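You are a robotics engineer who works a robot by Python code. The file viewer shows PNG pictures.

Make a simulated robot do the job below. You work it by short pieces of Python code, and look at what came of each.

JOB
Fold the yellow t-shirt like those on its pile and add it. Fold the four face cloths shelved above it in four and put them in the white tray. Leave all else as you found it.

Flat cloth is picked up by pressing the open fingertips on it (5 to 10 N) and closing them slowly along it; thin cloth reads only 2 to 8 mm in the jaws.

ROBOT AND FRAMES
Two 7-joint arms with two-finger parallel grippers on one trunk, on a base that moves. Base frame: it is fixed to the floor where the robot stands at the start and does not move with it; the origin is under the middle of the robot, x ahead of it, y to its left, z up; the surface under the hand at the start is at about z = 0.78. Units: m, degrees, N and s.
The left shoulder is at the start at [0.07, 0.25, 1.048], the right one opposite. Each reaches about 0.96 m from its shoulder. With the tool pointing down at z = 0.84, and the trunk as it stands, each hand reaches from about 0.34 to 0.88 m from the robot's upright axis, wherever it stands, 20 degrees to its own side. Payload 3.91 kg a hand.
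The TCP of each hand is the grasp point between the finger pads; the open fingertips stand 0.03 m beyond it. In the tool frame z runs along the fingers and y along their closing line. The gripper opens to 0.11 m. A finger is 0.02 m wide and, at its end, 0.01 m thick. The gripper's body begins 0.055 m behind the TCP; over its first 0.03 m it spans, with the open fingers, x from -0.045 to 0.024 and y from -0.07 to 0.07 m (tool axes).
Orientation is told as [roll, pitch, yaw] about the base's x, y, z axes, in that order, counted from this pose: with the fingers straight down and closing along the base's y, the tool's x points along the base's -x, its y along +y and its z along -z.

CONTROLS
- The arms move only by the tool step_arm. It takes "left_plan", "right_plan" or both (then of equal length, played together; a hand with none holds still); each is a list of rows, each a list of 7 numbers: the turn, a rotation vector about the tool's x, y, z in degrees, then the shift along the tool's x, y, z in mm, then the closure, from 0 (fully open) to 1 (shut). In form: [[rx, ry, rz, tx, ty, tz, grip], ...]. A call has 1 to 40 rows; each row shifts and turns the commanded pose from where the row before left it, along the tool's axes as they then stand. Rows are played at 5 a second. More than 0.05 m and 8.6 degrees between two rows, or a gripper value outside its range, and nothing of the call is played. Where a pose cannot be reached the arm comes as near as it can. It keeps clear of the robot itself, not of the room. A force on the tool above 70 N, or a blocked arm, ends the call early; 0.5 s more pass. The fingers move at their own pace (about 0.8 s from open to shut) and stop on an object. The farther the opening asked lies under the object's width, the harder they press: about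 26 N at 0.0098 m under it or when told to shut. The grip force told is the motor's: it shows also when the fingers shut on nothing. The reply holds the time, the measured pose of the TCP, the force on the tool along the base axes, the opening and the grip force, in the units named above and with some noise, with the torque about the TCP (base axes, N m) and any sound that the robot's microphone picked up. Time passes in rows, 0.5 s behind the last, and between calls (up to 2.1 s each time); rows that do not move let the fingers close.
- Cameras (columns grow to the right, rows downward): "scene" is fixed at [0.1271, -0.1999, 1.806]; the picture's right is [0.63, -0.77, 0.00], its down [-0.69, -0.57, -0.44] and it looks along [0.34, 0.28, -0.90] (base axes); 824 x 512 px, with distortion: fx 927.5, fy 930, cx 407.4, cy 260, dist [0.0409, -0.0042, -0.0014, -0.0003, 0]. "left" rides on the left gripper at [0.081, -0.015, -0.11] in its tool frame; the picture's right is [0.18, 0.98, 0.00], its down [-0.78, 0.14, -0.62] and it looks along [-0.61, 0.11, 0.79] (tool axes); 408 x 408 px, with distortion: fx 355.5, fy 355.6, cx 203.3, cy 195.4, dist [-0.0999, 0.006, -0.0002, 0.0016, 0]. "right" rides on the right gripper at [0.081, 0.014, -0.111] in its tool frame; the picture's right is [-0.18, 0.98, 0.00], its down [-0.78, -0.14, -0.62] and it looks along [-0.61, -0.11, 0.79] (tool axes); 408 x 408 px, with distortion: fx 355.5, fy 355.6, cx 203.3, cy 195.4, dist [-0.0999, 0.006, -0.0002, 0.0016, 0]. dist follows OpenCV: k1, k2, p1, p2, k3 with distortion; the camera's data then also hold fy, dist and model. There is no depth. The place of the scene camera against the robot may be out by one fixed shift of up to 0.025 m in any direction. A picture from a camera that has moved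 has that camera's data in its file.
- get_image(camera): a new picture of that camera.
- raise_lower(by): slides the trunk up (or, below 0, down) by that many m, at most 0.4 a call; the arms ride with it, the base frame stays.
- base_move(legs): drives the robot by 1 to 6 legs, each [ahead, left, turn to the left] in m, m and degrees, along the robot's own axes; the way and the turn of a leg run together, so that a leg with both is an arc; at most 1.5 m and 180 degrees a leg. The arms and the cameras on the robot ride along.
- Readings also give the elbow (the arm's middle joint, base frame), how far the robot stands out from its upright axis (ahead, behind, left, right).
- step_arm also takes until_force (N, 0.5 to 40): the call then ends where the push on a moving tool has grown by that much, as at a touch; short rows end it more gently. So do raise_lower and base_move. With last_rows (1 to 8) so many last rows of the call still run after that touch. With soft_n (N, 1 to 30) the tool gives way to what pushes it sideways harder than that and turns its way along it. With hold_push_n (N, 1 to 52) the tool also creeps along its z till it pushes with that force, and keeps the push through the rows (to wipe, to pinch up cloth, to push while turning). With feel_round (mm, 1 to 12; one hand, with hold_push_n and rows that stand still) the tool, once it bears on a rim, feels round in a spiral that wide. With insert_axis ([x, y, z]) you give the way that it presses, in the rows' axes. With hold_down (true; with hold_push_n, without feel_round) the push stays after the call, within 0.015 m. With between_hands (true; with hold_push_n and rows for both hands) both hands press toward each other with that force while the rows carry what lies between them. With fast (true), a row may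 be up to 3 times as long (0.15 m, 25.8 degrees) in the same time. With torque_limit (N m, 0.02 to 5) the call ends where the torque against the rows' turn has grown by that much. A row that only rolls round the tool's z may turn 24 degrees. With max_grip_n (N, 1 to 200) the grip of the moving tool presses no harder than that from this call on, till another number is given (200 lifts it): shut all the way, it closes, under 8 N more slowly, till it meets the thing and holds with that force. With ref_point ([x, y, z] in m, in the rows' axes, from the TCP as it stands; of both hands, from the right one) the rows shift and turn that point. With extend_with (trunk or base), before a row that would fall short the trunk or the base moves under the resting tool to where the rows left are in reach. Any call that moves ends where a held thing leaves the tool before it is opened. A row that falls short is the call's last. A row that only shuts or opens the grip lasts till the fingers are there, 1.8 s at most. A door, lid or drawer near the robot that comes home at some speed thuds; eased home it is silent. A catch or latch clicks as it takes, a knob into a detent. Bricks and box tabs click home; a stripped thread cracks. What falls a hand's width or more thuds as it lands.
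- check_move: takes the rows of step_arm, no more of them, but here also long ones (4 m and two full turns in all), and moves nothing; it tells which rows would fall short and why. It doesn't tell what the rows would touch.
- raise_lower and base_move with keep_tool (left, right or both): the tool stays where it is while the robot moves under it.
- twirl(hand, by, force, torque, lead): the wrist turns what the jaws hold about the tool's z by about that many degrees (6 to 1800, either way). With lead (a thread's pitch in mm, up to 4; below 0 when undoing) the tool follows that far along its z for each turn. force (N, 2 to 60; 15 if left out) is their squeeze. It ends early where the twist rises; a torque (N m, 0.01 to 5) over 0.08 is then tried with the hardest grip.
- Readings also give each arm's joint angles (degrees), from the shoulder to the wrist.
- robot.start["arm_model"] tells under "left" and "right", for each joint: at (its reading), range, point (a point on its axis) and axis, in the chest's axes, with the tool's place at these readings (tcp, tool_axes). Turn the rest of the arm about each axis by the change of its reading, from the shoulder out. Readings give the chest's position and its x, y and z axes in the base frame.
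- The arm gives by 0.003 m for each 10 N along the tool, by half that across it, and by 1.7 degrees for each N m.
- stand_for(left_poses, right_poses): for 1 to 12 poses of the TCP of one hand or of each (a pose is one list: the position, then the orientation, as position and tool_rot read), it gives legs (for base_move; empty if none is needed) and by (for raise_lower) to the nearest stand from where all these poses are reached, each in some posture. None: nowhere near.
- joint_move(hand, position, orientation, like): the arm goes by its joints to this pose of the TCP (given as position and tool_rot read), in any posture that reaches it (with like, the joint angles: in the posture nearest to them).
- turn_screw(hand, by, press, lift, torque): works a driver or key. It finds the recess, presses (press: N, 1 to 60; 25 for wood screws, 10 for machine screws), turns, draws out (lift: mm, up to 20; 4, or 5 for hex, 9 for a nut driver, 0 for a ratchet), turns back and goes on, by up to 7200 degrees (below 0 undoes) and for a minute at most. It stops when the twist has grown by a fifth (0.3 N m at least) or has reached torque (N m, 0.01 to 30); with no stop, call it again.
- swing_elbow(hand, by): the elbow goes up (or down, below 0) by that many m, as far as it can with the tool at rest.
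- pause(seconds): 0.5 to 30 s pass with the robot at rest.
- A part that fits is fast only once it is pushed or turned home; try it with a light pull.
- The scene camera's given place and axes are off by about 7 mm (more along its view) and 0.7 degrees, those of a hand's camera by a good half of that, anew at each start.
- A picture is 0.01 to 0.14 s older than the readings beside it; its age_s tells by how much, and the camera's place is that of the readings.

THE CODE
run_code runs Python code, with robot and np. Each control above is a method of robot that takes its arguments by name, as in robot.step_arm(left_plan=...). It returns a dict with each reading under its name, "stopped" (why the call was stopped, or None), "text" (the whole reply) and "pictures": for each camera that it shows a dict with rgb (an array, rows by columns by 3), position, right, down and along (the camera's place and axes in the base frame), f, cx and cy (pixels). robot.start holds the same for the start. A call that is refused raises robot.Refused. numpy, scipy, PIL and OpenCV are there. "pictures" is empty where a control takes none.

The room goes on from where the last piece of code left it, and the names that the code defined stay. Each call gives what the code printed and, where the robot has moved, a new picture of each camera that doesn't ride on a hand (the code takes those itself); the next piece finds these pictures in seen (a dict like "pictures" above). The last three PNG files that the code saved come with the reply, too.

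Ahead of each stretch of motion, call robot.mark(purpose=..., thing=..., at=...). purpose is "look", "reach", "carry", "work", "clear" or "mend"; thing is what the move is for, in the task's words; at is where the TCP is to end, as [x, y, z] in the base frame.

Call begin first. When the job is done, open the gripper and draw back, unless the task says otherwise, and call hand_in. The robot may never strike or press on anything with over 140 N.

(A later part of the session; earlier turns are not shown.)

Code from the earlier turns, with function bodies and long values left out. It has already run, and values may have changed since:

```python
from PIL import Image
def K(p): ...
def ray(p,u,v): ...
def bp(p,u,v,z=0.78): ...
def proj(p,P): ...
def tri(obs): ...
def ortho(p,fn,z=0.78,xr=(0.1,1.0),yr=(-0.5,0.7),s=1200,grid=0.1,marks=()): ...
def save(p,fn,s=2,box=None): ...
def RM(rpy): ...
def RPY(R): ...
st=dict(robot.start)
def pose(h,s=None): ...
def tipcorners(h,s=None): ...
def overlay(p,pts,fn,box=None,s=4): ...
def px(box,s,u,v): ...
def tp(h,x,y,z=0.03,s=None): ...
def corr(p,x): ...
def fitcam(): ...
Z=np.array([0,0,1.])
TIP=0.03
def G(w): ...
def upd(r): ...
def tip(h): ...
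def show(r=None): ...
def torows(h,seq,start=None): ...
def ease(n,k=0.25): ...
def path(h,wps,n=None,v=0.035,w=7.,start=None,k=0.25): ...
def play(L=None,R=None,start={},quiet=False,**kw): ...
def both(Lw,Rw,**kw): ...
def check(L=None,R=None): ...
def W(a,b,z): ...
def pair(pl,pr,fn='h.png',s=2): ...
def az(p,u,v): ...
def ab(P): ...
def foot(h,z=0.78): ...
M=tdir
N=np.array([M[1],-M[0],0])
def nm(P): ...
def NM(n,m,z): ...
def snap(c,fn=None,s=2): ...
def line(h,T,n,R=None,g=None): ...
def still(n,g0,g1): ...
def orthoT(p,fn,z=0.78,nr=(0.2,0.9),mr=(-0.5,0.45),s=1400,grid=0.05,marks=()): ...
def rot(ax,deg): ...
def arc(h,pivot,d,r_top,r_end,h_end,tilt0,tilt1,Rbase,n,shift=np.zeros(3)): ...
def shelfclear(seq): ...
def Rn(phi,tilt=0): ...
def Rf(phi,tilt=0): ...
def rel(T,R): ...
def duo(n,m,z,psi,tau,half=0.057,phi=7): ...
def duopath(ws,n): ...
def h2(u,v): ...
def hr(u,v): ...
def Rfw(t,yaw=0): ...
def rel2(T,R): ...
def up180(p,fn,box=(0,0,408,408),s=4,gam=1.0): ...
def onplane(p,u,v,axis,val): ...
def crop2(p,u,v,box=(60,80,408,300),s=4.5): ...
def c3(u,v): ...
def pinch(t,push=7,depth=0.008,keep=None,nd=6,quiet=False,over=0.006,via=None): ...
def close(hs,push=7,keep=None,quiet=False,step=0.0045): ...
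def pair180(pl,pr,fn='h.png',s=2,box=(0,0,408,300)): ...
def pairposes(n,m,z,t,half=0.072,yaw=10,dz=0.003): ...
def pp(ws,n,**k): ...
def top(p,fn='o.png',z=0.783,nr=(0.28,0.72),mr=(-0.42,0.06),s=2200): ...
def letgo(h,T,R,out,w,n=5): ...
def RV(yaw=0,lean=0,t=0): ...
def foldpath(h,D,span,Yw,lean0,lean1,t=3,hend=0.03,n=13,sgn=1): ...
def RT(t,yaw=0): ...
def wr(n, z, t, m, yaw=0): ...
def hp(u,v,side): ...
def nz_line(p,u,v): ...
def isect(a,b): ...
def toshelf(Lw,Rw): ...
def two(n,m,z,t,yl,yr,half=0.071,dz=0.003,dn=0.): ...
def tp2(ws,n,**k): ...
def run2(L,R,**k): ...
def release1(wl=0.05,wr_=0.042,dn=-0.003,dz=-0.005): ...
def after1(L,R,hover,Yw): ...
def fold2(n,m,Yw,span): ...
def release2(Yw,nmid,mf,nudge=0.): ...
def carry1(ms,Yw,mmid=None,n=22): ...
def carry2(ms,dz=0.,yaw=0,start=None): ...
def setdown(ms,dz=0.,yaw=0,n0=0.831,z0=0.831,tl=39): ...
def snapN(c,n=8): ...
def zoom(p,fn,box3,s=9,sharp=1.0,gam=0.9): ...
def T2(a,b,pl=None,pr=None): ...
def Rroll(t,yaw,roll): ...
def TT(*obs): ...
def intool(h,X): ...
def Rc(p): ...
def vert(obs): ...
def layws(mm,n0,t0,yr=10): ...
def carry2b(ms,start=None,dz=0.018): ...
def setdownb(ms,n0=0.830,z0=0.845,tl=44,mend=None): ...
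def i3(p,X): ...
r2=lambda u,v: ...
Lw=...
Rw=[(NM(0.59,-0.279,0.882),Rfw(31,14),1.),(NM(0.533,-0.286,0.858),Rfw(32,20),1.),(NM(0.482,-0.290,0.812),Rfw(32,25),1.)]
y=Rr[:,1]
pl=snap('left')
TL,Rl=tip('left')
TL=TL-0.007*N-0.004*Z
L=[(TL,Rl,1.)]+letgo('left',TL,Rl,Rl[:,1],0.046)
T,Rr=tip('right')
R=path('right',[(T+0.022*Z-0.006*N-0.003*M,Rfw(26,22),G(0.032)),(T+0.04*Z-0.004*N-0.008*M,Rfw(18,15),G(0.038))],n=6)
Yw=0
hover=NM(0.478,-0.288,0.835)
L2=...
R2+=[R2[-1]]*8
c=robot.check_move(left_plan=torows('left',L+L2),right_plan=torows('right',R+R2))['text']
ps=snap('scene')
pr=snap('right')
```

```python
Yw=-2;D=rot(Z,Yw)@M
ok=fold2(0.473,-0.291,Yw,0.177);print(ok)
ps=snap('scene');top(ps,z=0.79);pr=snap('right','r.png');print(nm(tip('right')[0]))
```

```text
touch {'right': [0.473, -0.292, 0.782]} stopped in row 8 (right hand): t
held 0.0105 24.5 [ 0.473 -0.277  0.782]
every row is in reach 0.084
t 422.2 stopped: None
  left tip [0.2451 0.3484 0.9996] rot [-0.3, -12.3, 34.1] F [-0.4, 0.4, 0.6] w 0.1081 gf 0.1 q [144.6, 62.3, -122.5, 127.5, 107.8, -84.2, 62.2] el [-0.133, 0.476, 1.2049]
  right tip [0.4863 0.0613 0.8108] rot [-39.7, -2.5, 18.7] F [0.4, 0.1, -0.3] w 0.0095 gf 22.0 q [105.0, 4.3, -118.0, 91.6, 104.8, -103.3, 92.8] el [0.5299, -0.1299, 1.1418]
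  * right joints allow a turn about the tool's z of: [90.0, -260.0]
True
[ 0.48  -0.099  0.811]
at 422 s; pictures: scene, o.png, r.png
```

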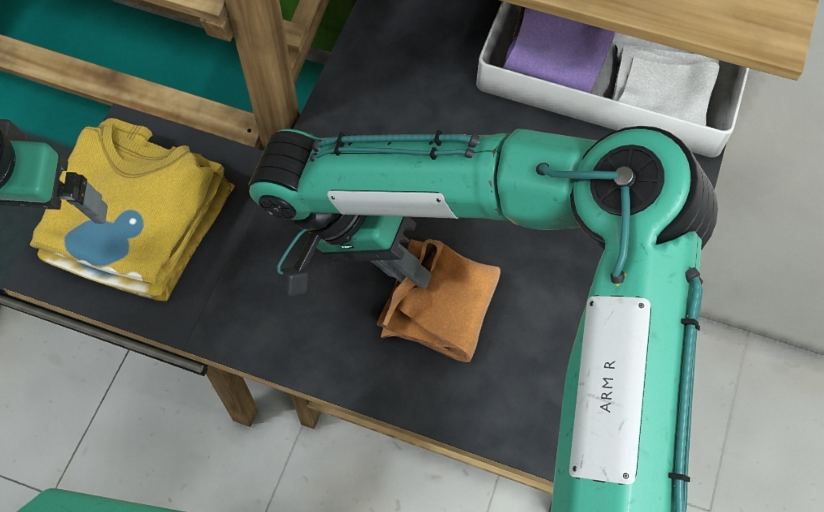

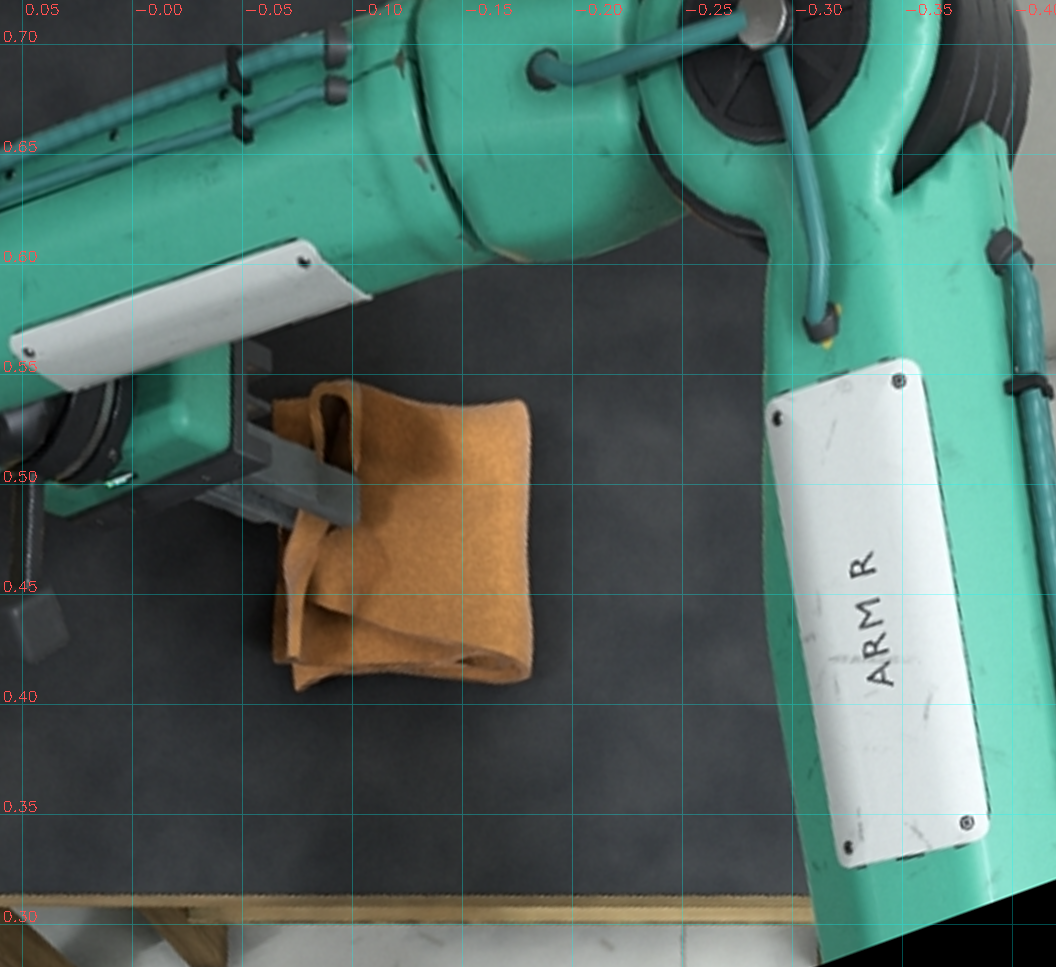

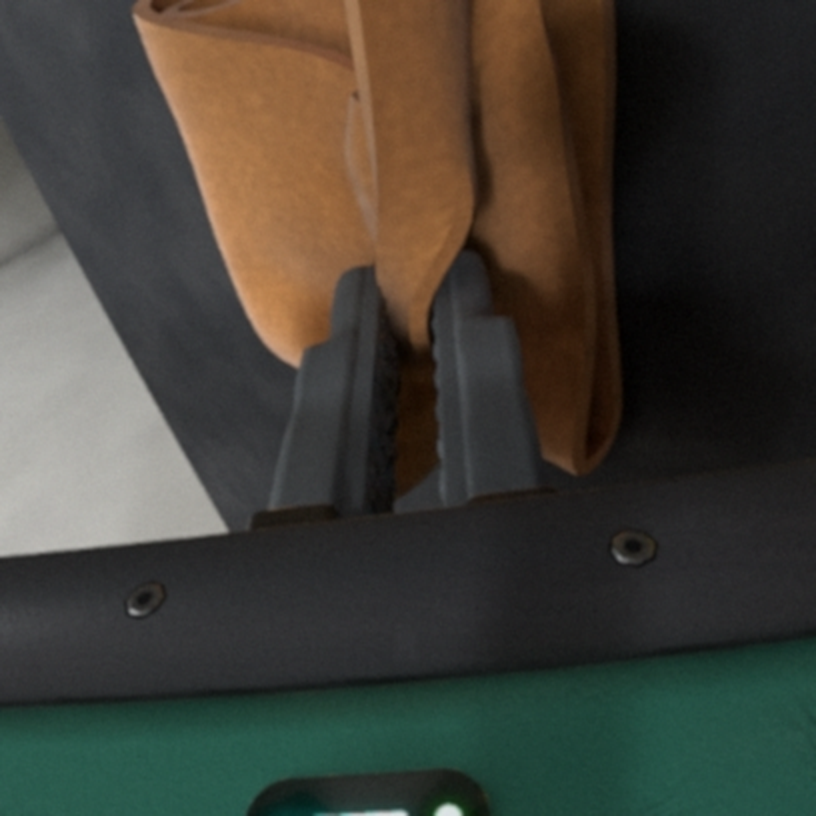

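```python
Yw=0;D=rot(Z,Yw)@M
release2(Yw,0.475,-0.183,0.)
ps=snap('scene');top(ps,z=0.79);pr=snap('right');overlay(pr,foot('right',0.79),'r.png',None,2)
```

```text
every row is in reach 14
t 425.5 stopped: None
  left tip [0.2455 0.3481 0.9997] rot [-0.3, -12.3, 34.1] F [-0.3, 0.1, 0.7] w 0.1081 gf 0.1 q [144.5, 62.4, -122.6, 127.4, 107.7, -84.2, 62.1] el [-0.133, 0.476, 1.2049]
  right tip [ 0.503  -0.0043  0.8398] rot [12.1, -2.8, 18.3] F [0.3, 0.3, 0.5] w 0.0469 gf 0.1 q [106.1, 46.2, -107.6, 121.5, 94.5, -66.9, 85.5] el [0.57, -0.4121, 1.123]
  * right joints allow a turn about the tool's z of: [100.0, -250.0]
at 426 s; pictures: scene, o.png, r.png
```

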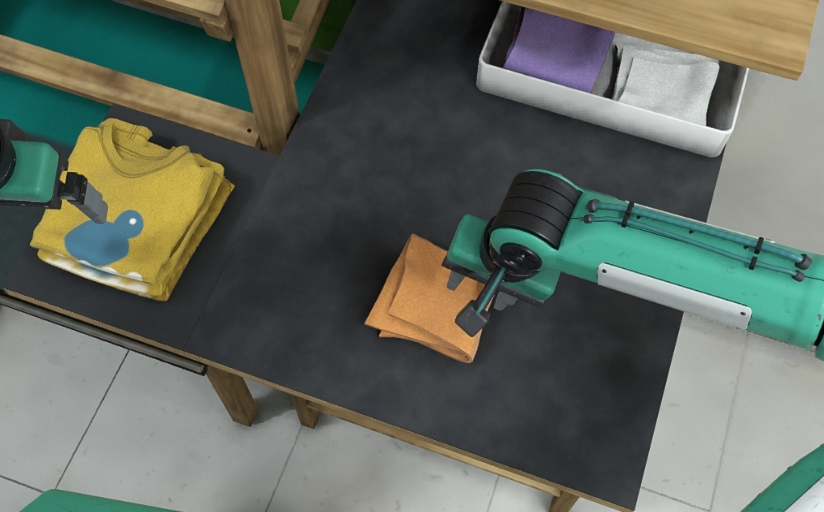

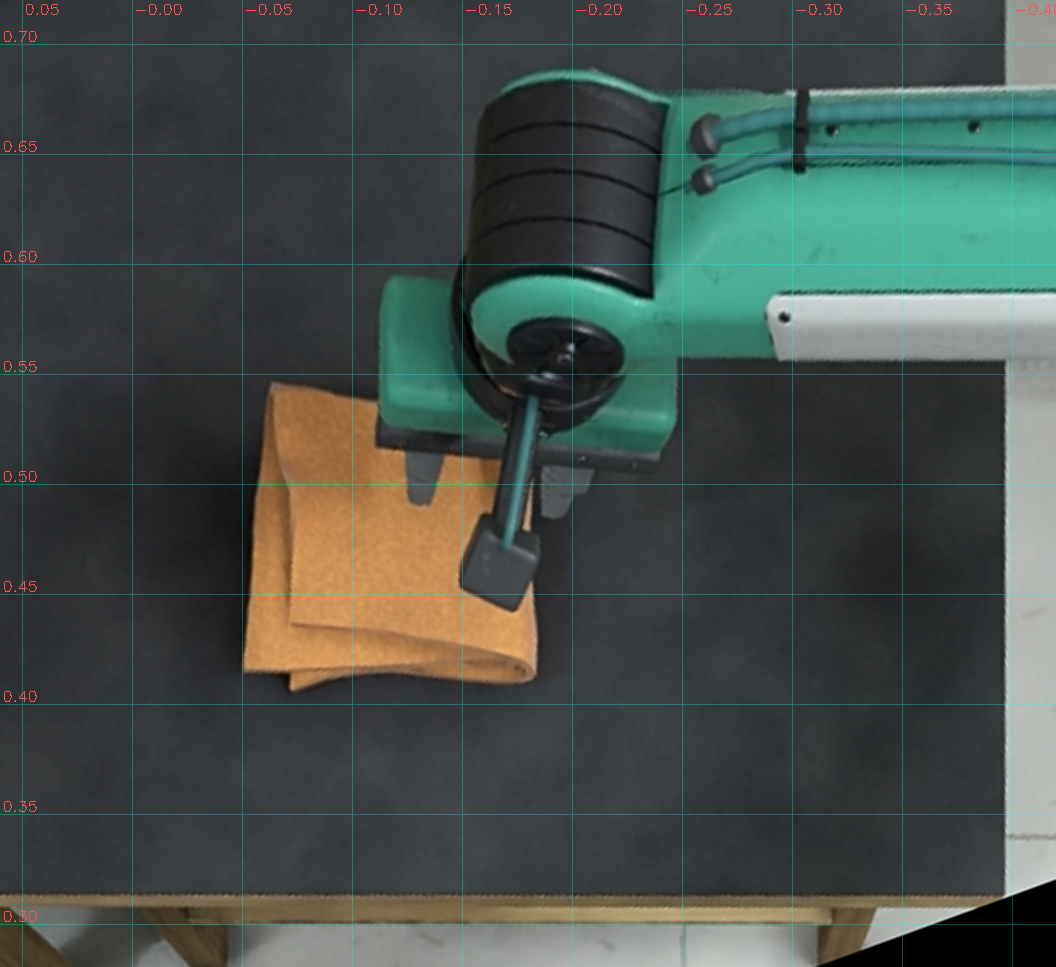

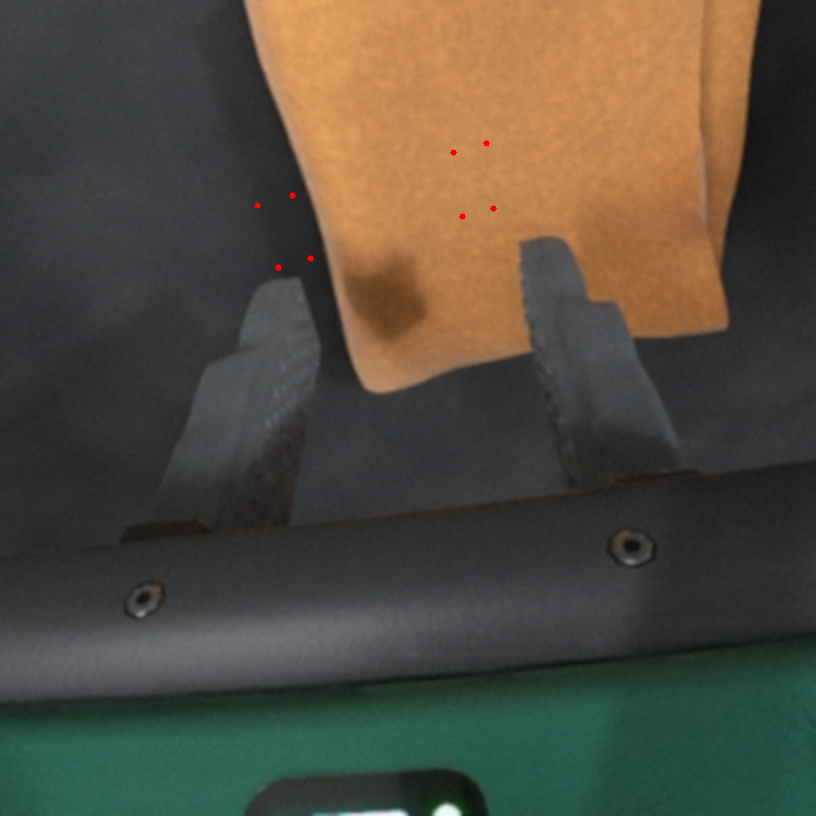

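```python
robot.mark(purpose='reach',thing='orange face cloth (folded)',at=NM(0.474,-0.166,0.815).tolist())
r=pinch({'right':(NM(0.474,-0.1655,0.786),RV(Yw,-12,0))},keep={'right':D*0.8},nd=8)
ms=-0.305
R=carry1(ms,Yw);R2=carry2b(ms,start=R[-1])
c=robot.check_move(right_plan=torows('right',R+R2))['text'];print(c)
if 'every row' in c and st['right_gripper_width']>0.008:
    robot.mark(purpose='carry',thing='orange face cloth (folded)',at=NM(0.81,ms,0.87).tolist())
    play(R=R)
ps=snap('scene');pr=snap('right','r.png')
Image.fromarray(ps['rgb']).crop((520,0,824,220)).resize((1216,880),Image.LANCZOS).save('s.png')
```

```text
touch {'right': [0.474, -0.166, 0.785]} stopped in row 8 (right hand): t
t 431.5 stopped: None
  left tip [0.2451 0.3476 0.9997] rot [-0.3, -12.3, 34.1] F [-0.2, 0.4, 0.7] w 0.1081 gf 0.2 q [144.5, 62.4, -122.6, 127.4, 107.7, -84.2, 62.1] el [-0.133, 0.476, 1.2049]
  right tip [0.4978 0.0104 0.789 ] rot [11.7, -0.1, 18.6] F [1.8, -2.0, 8.3] w 0.0095 gf 26.3 q [99.8, 42.9, -108.5, 118.2, 91.5, -64.5, 85.7] el [0.58, -0.3859, 1.094]
  * right joints allow a turn about the tool's z of: [80.0, -250.0]
[[0.475, -0.151, 0.789]]
every row is in reach
t 437.2 stopped: None
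  left tip [0.2455 0.3474 0.9996] rot [-0.2, -12.3, 34.1] F [0.1, 0.3, 0.7] w 0.1081 gf 0.1 q [144.2, 62.5, -122.3, 127.4, 107.6, -84.3, 62.2] el [-0.133, 0.4758, 1.204]
  right tip [ 0.7571 -0.0522  0.9457] rot [75.9, 0.1, -66.2] F [0.4, 0.0, 0.5] w 0.0092 gf 26.0 q [74.0, 61.5, -78.7, 121.2, 7.9, -66.6, 172.3] el [0.536, -0.51, 0.995]
  * right joints allow a turn about the tool's z of: [90.0, -360.0]
at 437 s; pictures: scene, r.png, s.png
```

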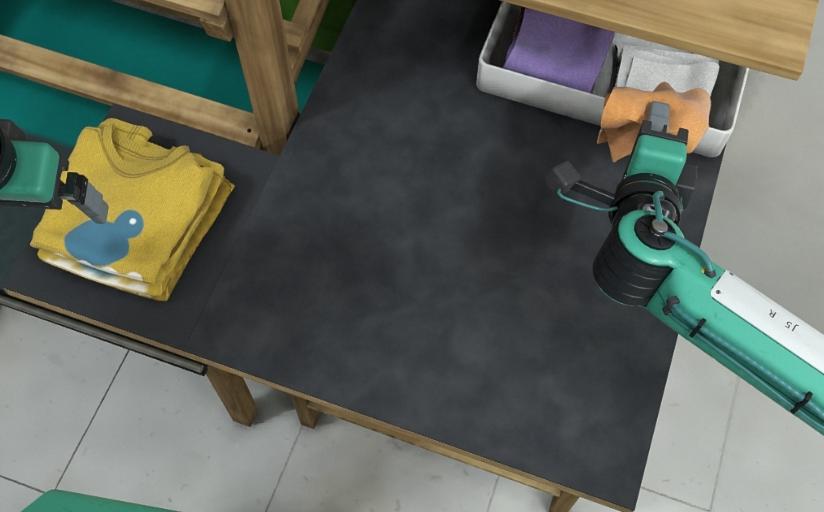

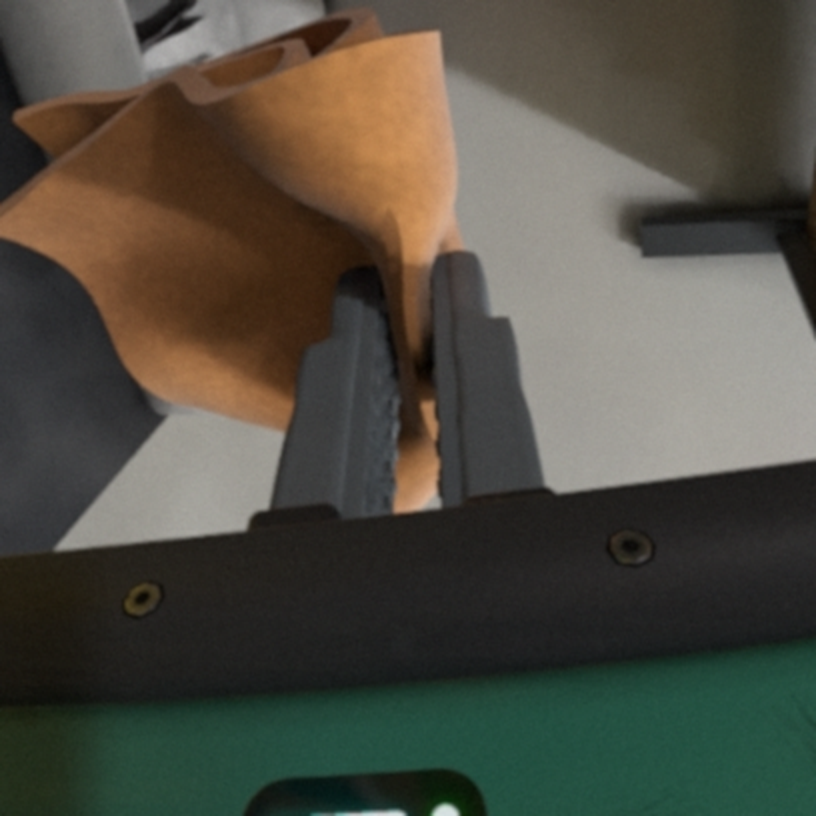

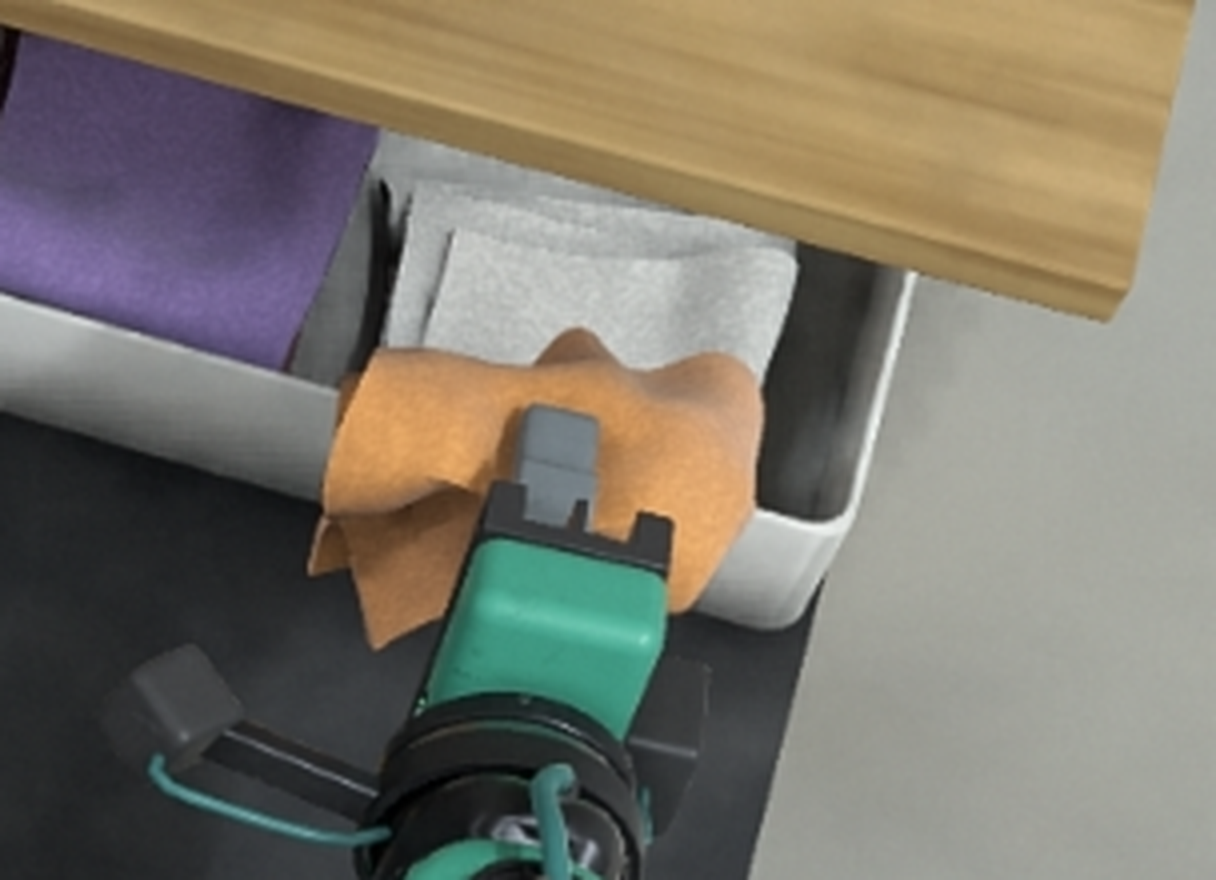

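```python
R2=path('right',[(NM(0.76,ms,0.972),RT(81),1.),(NM(0.878,ms,0.969),RT(81),1.),(NM(0.912,ms,0.954),RT(78),1.),(NM(0.909,ms,0.921),RT(70),1.),(NM(0.875,ms,0.883),RT(59),1.),(NM(0.846,ms,0.858),RT(50),1.)],n=18)
c=robot.check_move(right_plan=torows('right',R2))['text'];print(c)
if 'every row' in c: play(R=R2)
ps=snap('scene');pr=snap('right');Image.fromarray((255*(pr['rgb']/255.)**0.7).astype(np.uint8)).resize((1020,1020),Image.LANCZOS).rotate(90).save('r.png')
Image.fromarray(ps['rgb']).crop((430,0,780,200)).resize((1400,800),Image.LANCZOS).save('s.png')
```

```text
every row is in reach
t 441.2 stopped: None
  left tip [0.2454 0.3475 0.9996] rot [-0.3, -12.3, 34.1] F [-0.4, 0.4, 0.4] w 0.1081 gf 0.0 q [144.2, 62.5, -122.2, 127.5, 107.6, -84.3, 62.2] el [-0.133, 0.4758, 1.204]
  right tip [ 0.899  -0.0158  0.8583] rot [49.9, 0.0, -71.3] F [0.2, -0.2, 0.4] w 0.0088 gf 24.8 q [63.5, 40.9, -54.3, 83.3, 31.9, -68.3, 137.7] el [0.5611, -0.387, 0.9189]
  * right joints allow a turn about the tool's z of: [100.0, -350.0]
at 441 s; pictures: scene, r.png, s.png
```

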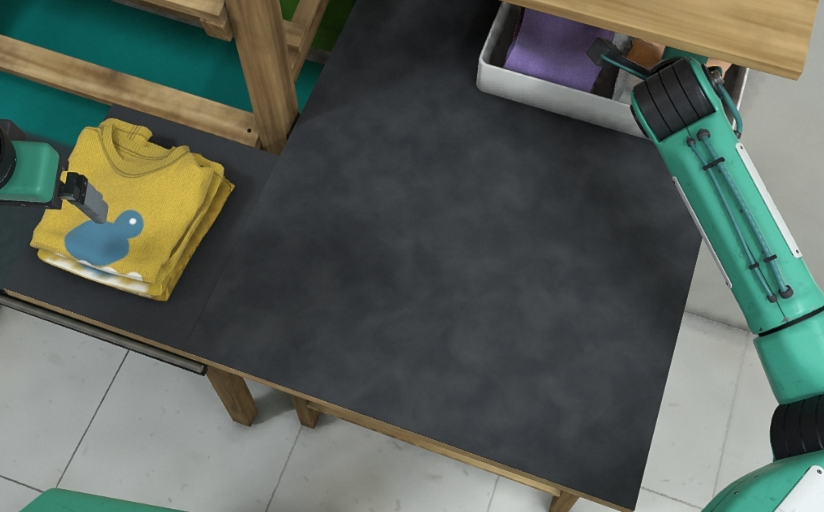

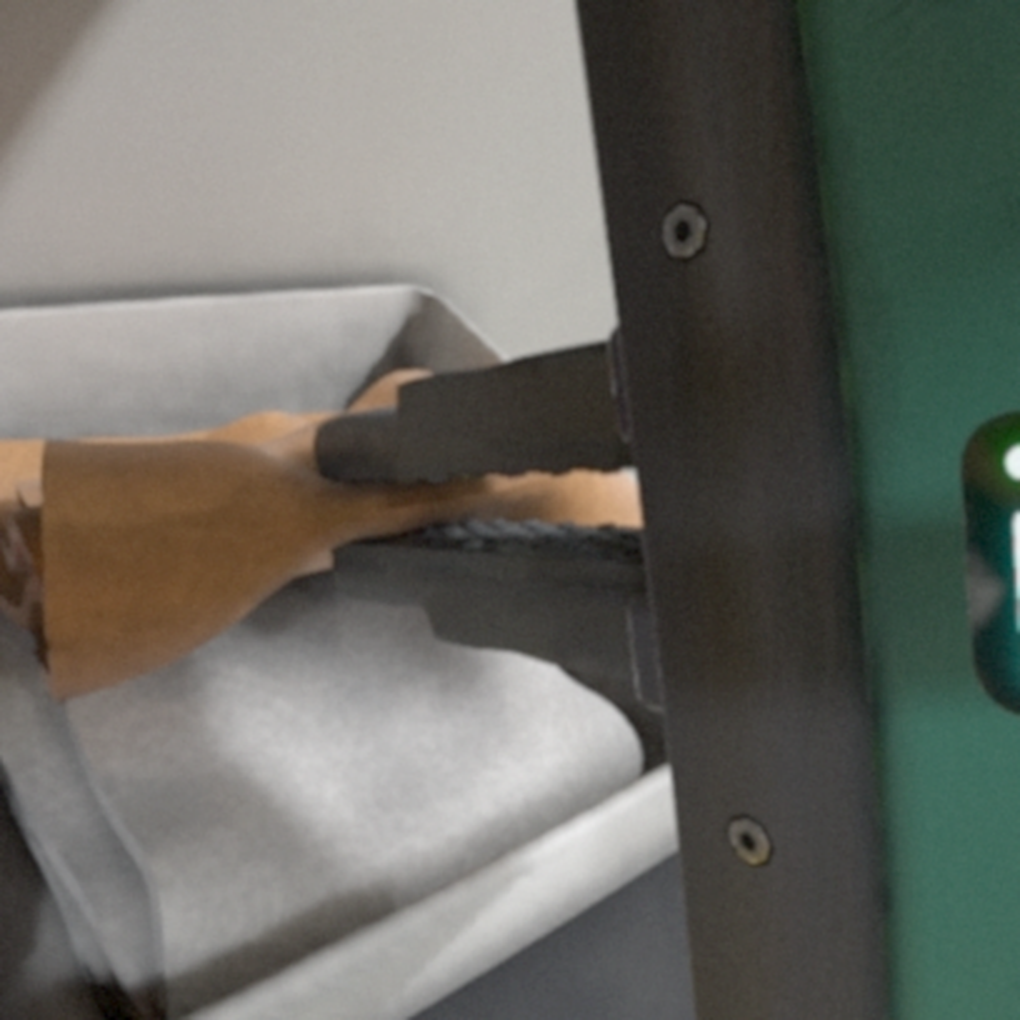

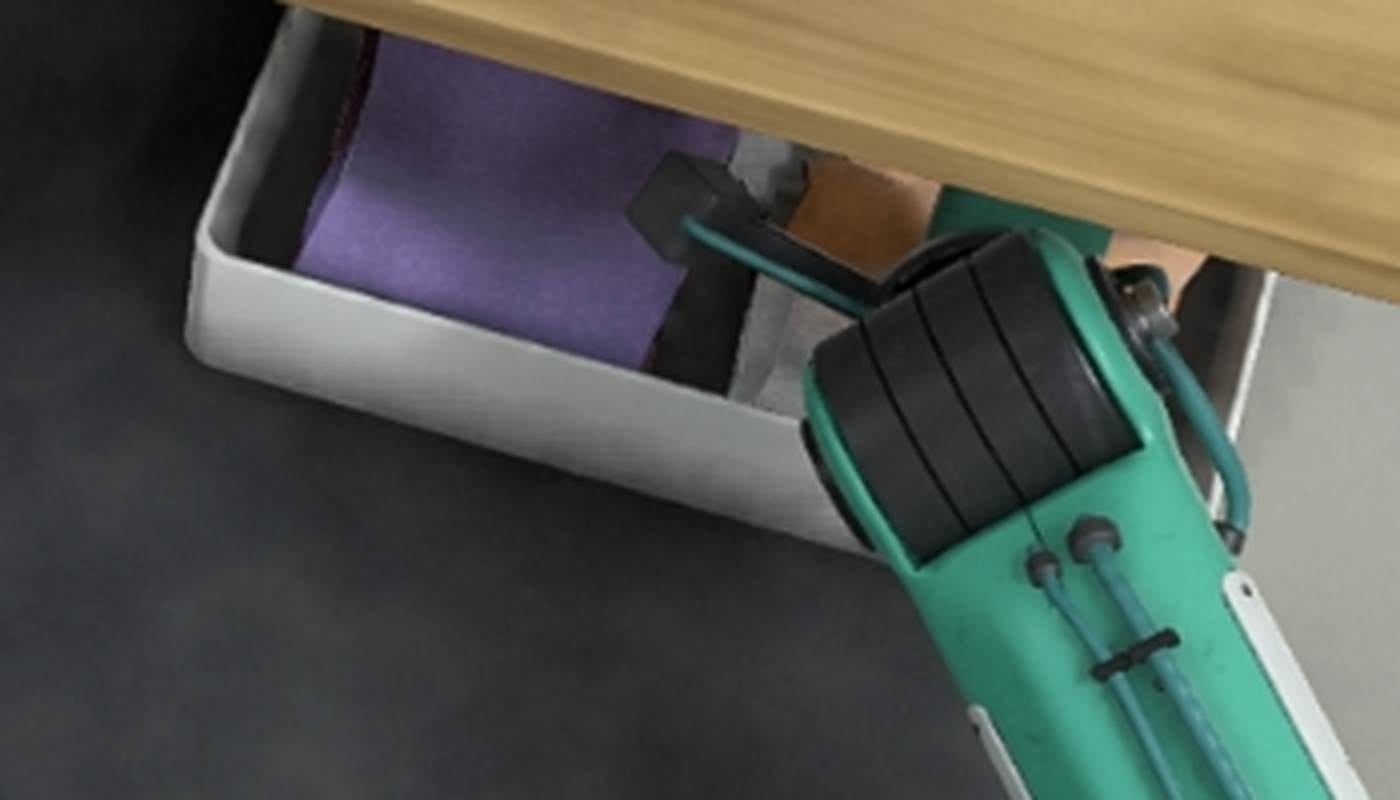

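```python
Ra,Rb=setdownb(ms,n0=0.829,mend=ms+0.01)
c=robot.check_move(right_plan=torows('right',Ra+Rb))['text'];print(c)
if 'every row' in c:
    play(R=Ra)
    robot.mark(purpose='clear',thing='orange face cloth in the tray',at=(Rb[-1][0]-Rb[-1][1][:,2]*TIP).tolist())
    play(R=Rb)
ps=snap('scene');pr=snap('right');Image.fromarray((255*(pr['rgb']/255.)**0.7).astype(np.uint8)).resize((1020,1020),Image.LANCZOS).rotate(90).save('r.png')
Image.fromarray(ps['rgb']).crop((430,0,780,200)).resize((1400,800),Image.LANCZOS).save('s.png')
```

```text
every row is in reach
t 443.1 stopped: None
  left tip [0.2454 0.3475 0.9996] rot [-0.3, -12.3, 34.1] F [-0.2, 0.3, 0.6] w 0.1081 gf 0.1 q [144.2, 62.5, -122.2, 127.5, 107.6, -84.3, 62.2] el [-0.133, 0.4758, 1.204]
  right tip [ 0.8869 -0.0198  0.8485] rot [44.2, 0.1, -70.9] F [0.2, -0.2, 0.4] w 0.0284 gf 0.1 q [64.0, 40.7, -53.8, 82.9, 36.8, -72.6, 135.2] el [0.562, -0.3861, 0.921]
  * right joints allow a turn about the tool's z of: [100.0, -340.0]
t 445.6 stopped: None
  left tip [0.2455 0.3473 0.9996] rot [-0.2, -12.3, 34.1] F [-0.1, 0.1, 0.6] w 0.1081 gf 0.0 q [144.1, 62.5, -122.3, 127.4, 107.6, -84.3, 62.2] el [-0.133, 0.4758, 1.204]
  right tip [ 0.7389 -0.06    0.937 ] rot [65.9, 0.0, -58.9] F [0.1, -0.2, 0.8] w 0.0284 gf 0.0 q [54.6, 60.6, -50.9, 122.6, 25.1, -65.6, 149.5] el [0.515, -0.5212, 0.938]
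  * right joints allow a turn about the tool's z of: [100.0, -360.0]
at 446 s; pictures: scene, r.png, s.png
```

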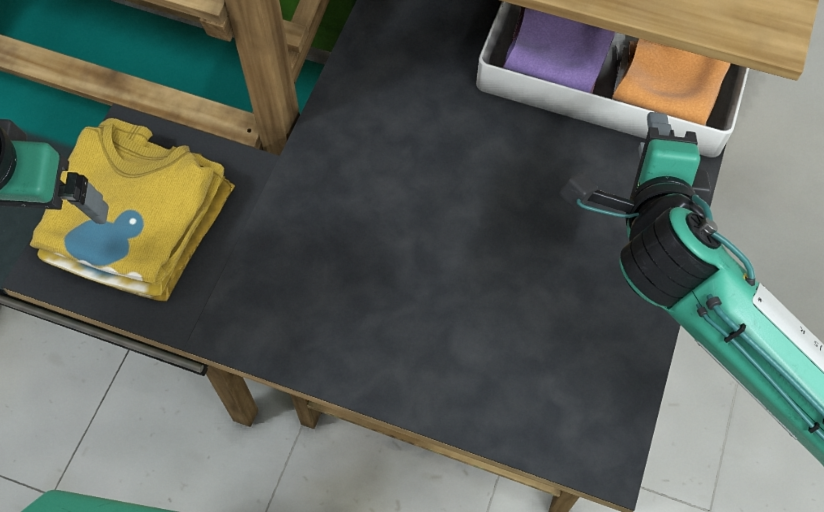

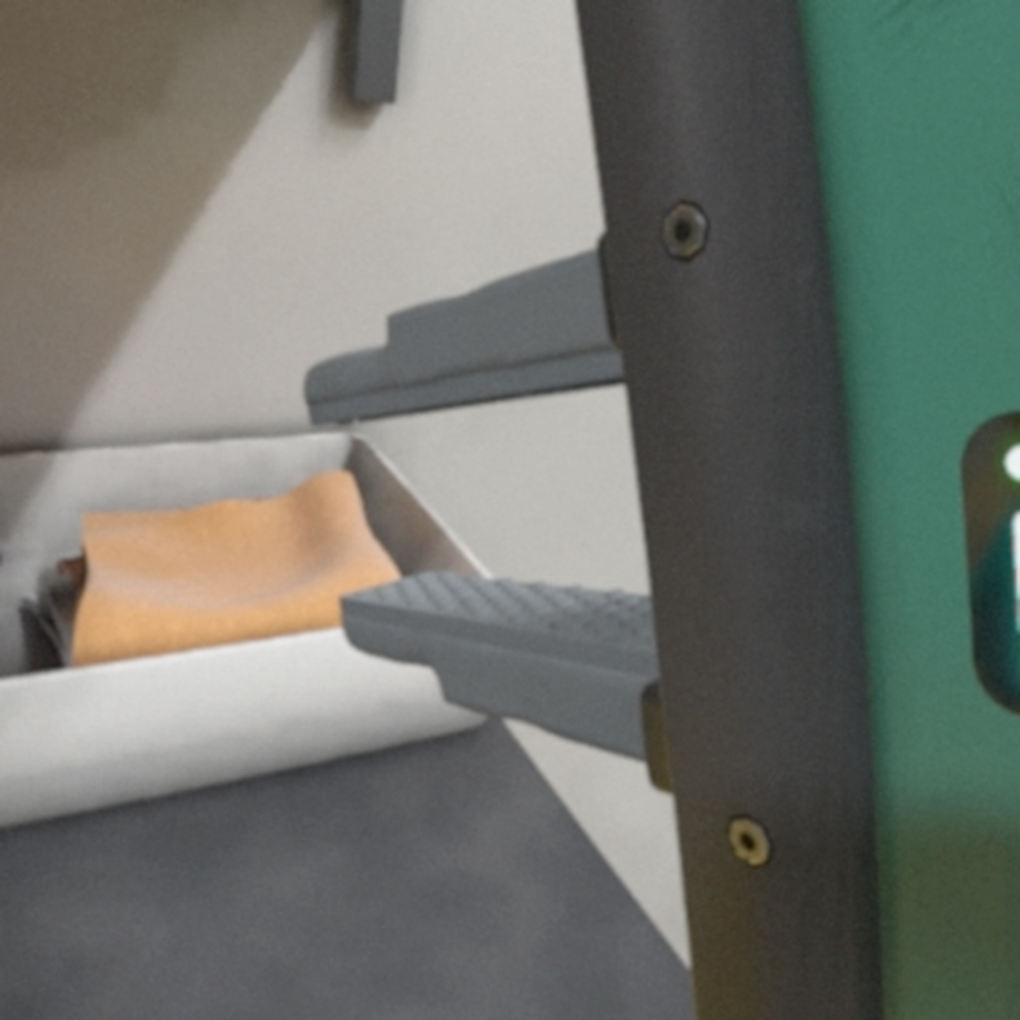

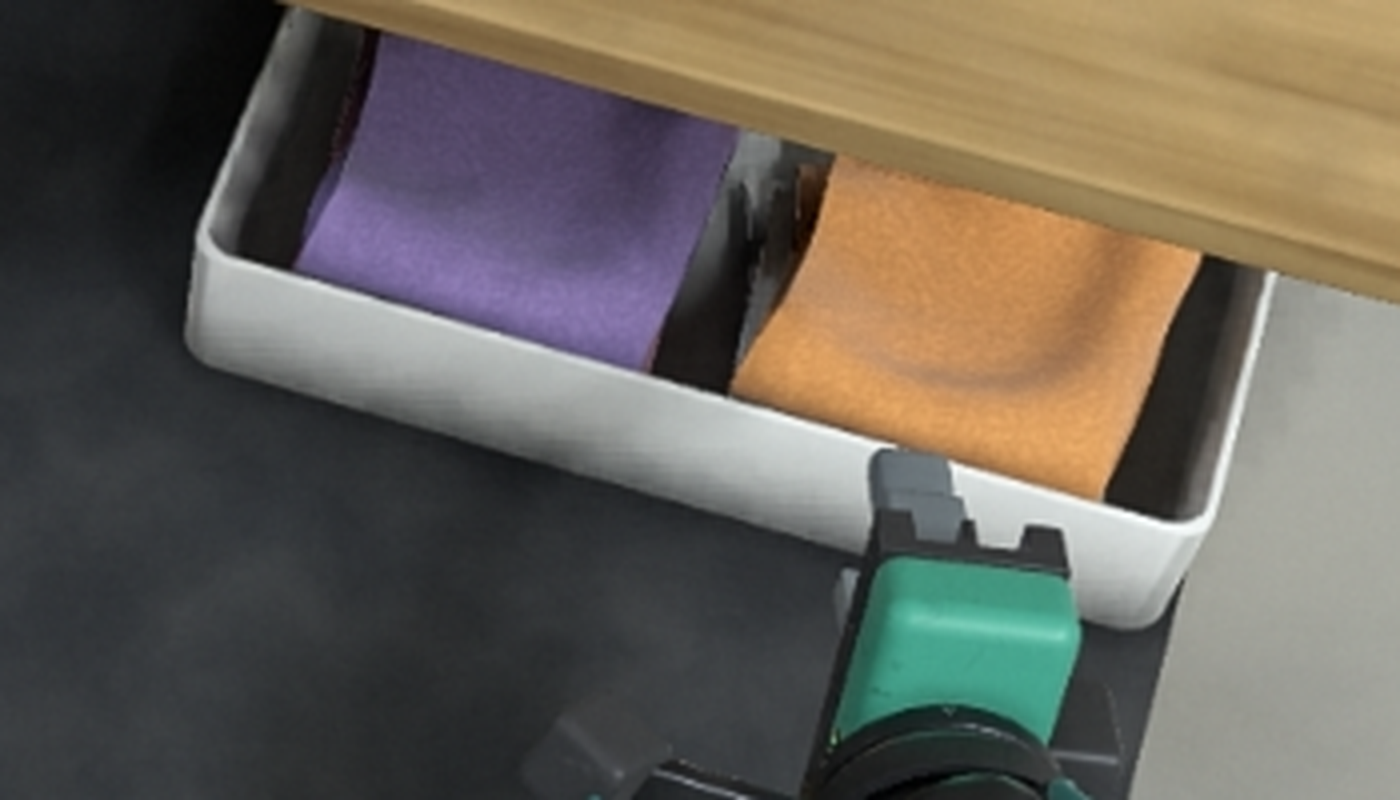

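```python
R=path('right',[(NM(0.605,-0.275,0.965),rot(Z,32)@RT(50),G(0.06)),(NM(0.555,-0.24,1.0),Rfw(27,3),0.)],n=16)
c=robot.check_move(right_plan=torows('right',R))['text'];print(c,shelfclear(R))
if 'every row' in c:
    robot.mark(purpose='clear',thing='tray with the face cloths',at=(R[-1][0]-R[-1][1][:,2]*TIP).tolist())
    play(R=R)
PRf=snapN('right',4);up180(PRf,'r.png',(0,0,408,300),3.5,0.8)
zf=zoom(PRf,'r2.png',(280,300,1150,800),6,sharp=0.8,gam=0.75)
PLf=snap('left');up180(PLf,'l.png',(0,0,408,300),3,0.9)
```

```text
every row is in reach 0.015
t 449.3 stopped: None
  left tip [0.2453 0.3475 0.9997] rot [-0.2, -12.3, 34.1] F [0.1, 0.2, 0.7] w 0.1081 gf 0.1 q [144.3, 62.4, -122.2, 127.3, 107.8, -84.5, 62.1] el [-0.133, 0.476, 1.2031]
  right tip [ 0.6024 -0.0476  1.0006] rot [0.1, -27.1, 21.4] F [0.3, -0.1, 0.4] w 0.11 gf 0.1 q [92.8, 49.0, -67.9, 120.0, 76.4, -104.2, 74.5] el [0.5731, -0.4271, 1.068]
  * right joints allow a turn about the tool's z of: [100.0, -240.0]
at 449 s; pictures: scene, r.png, r2.png, l.png
```

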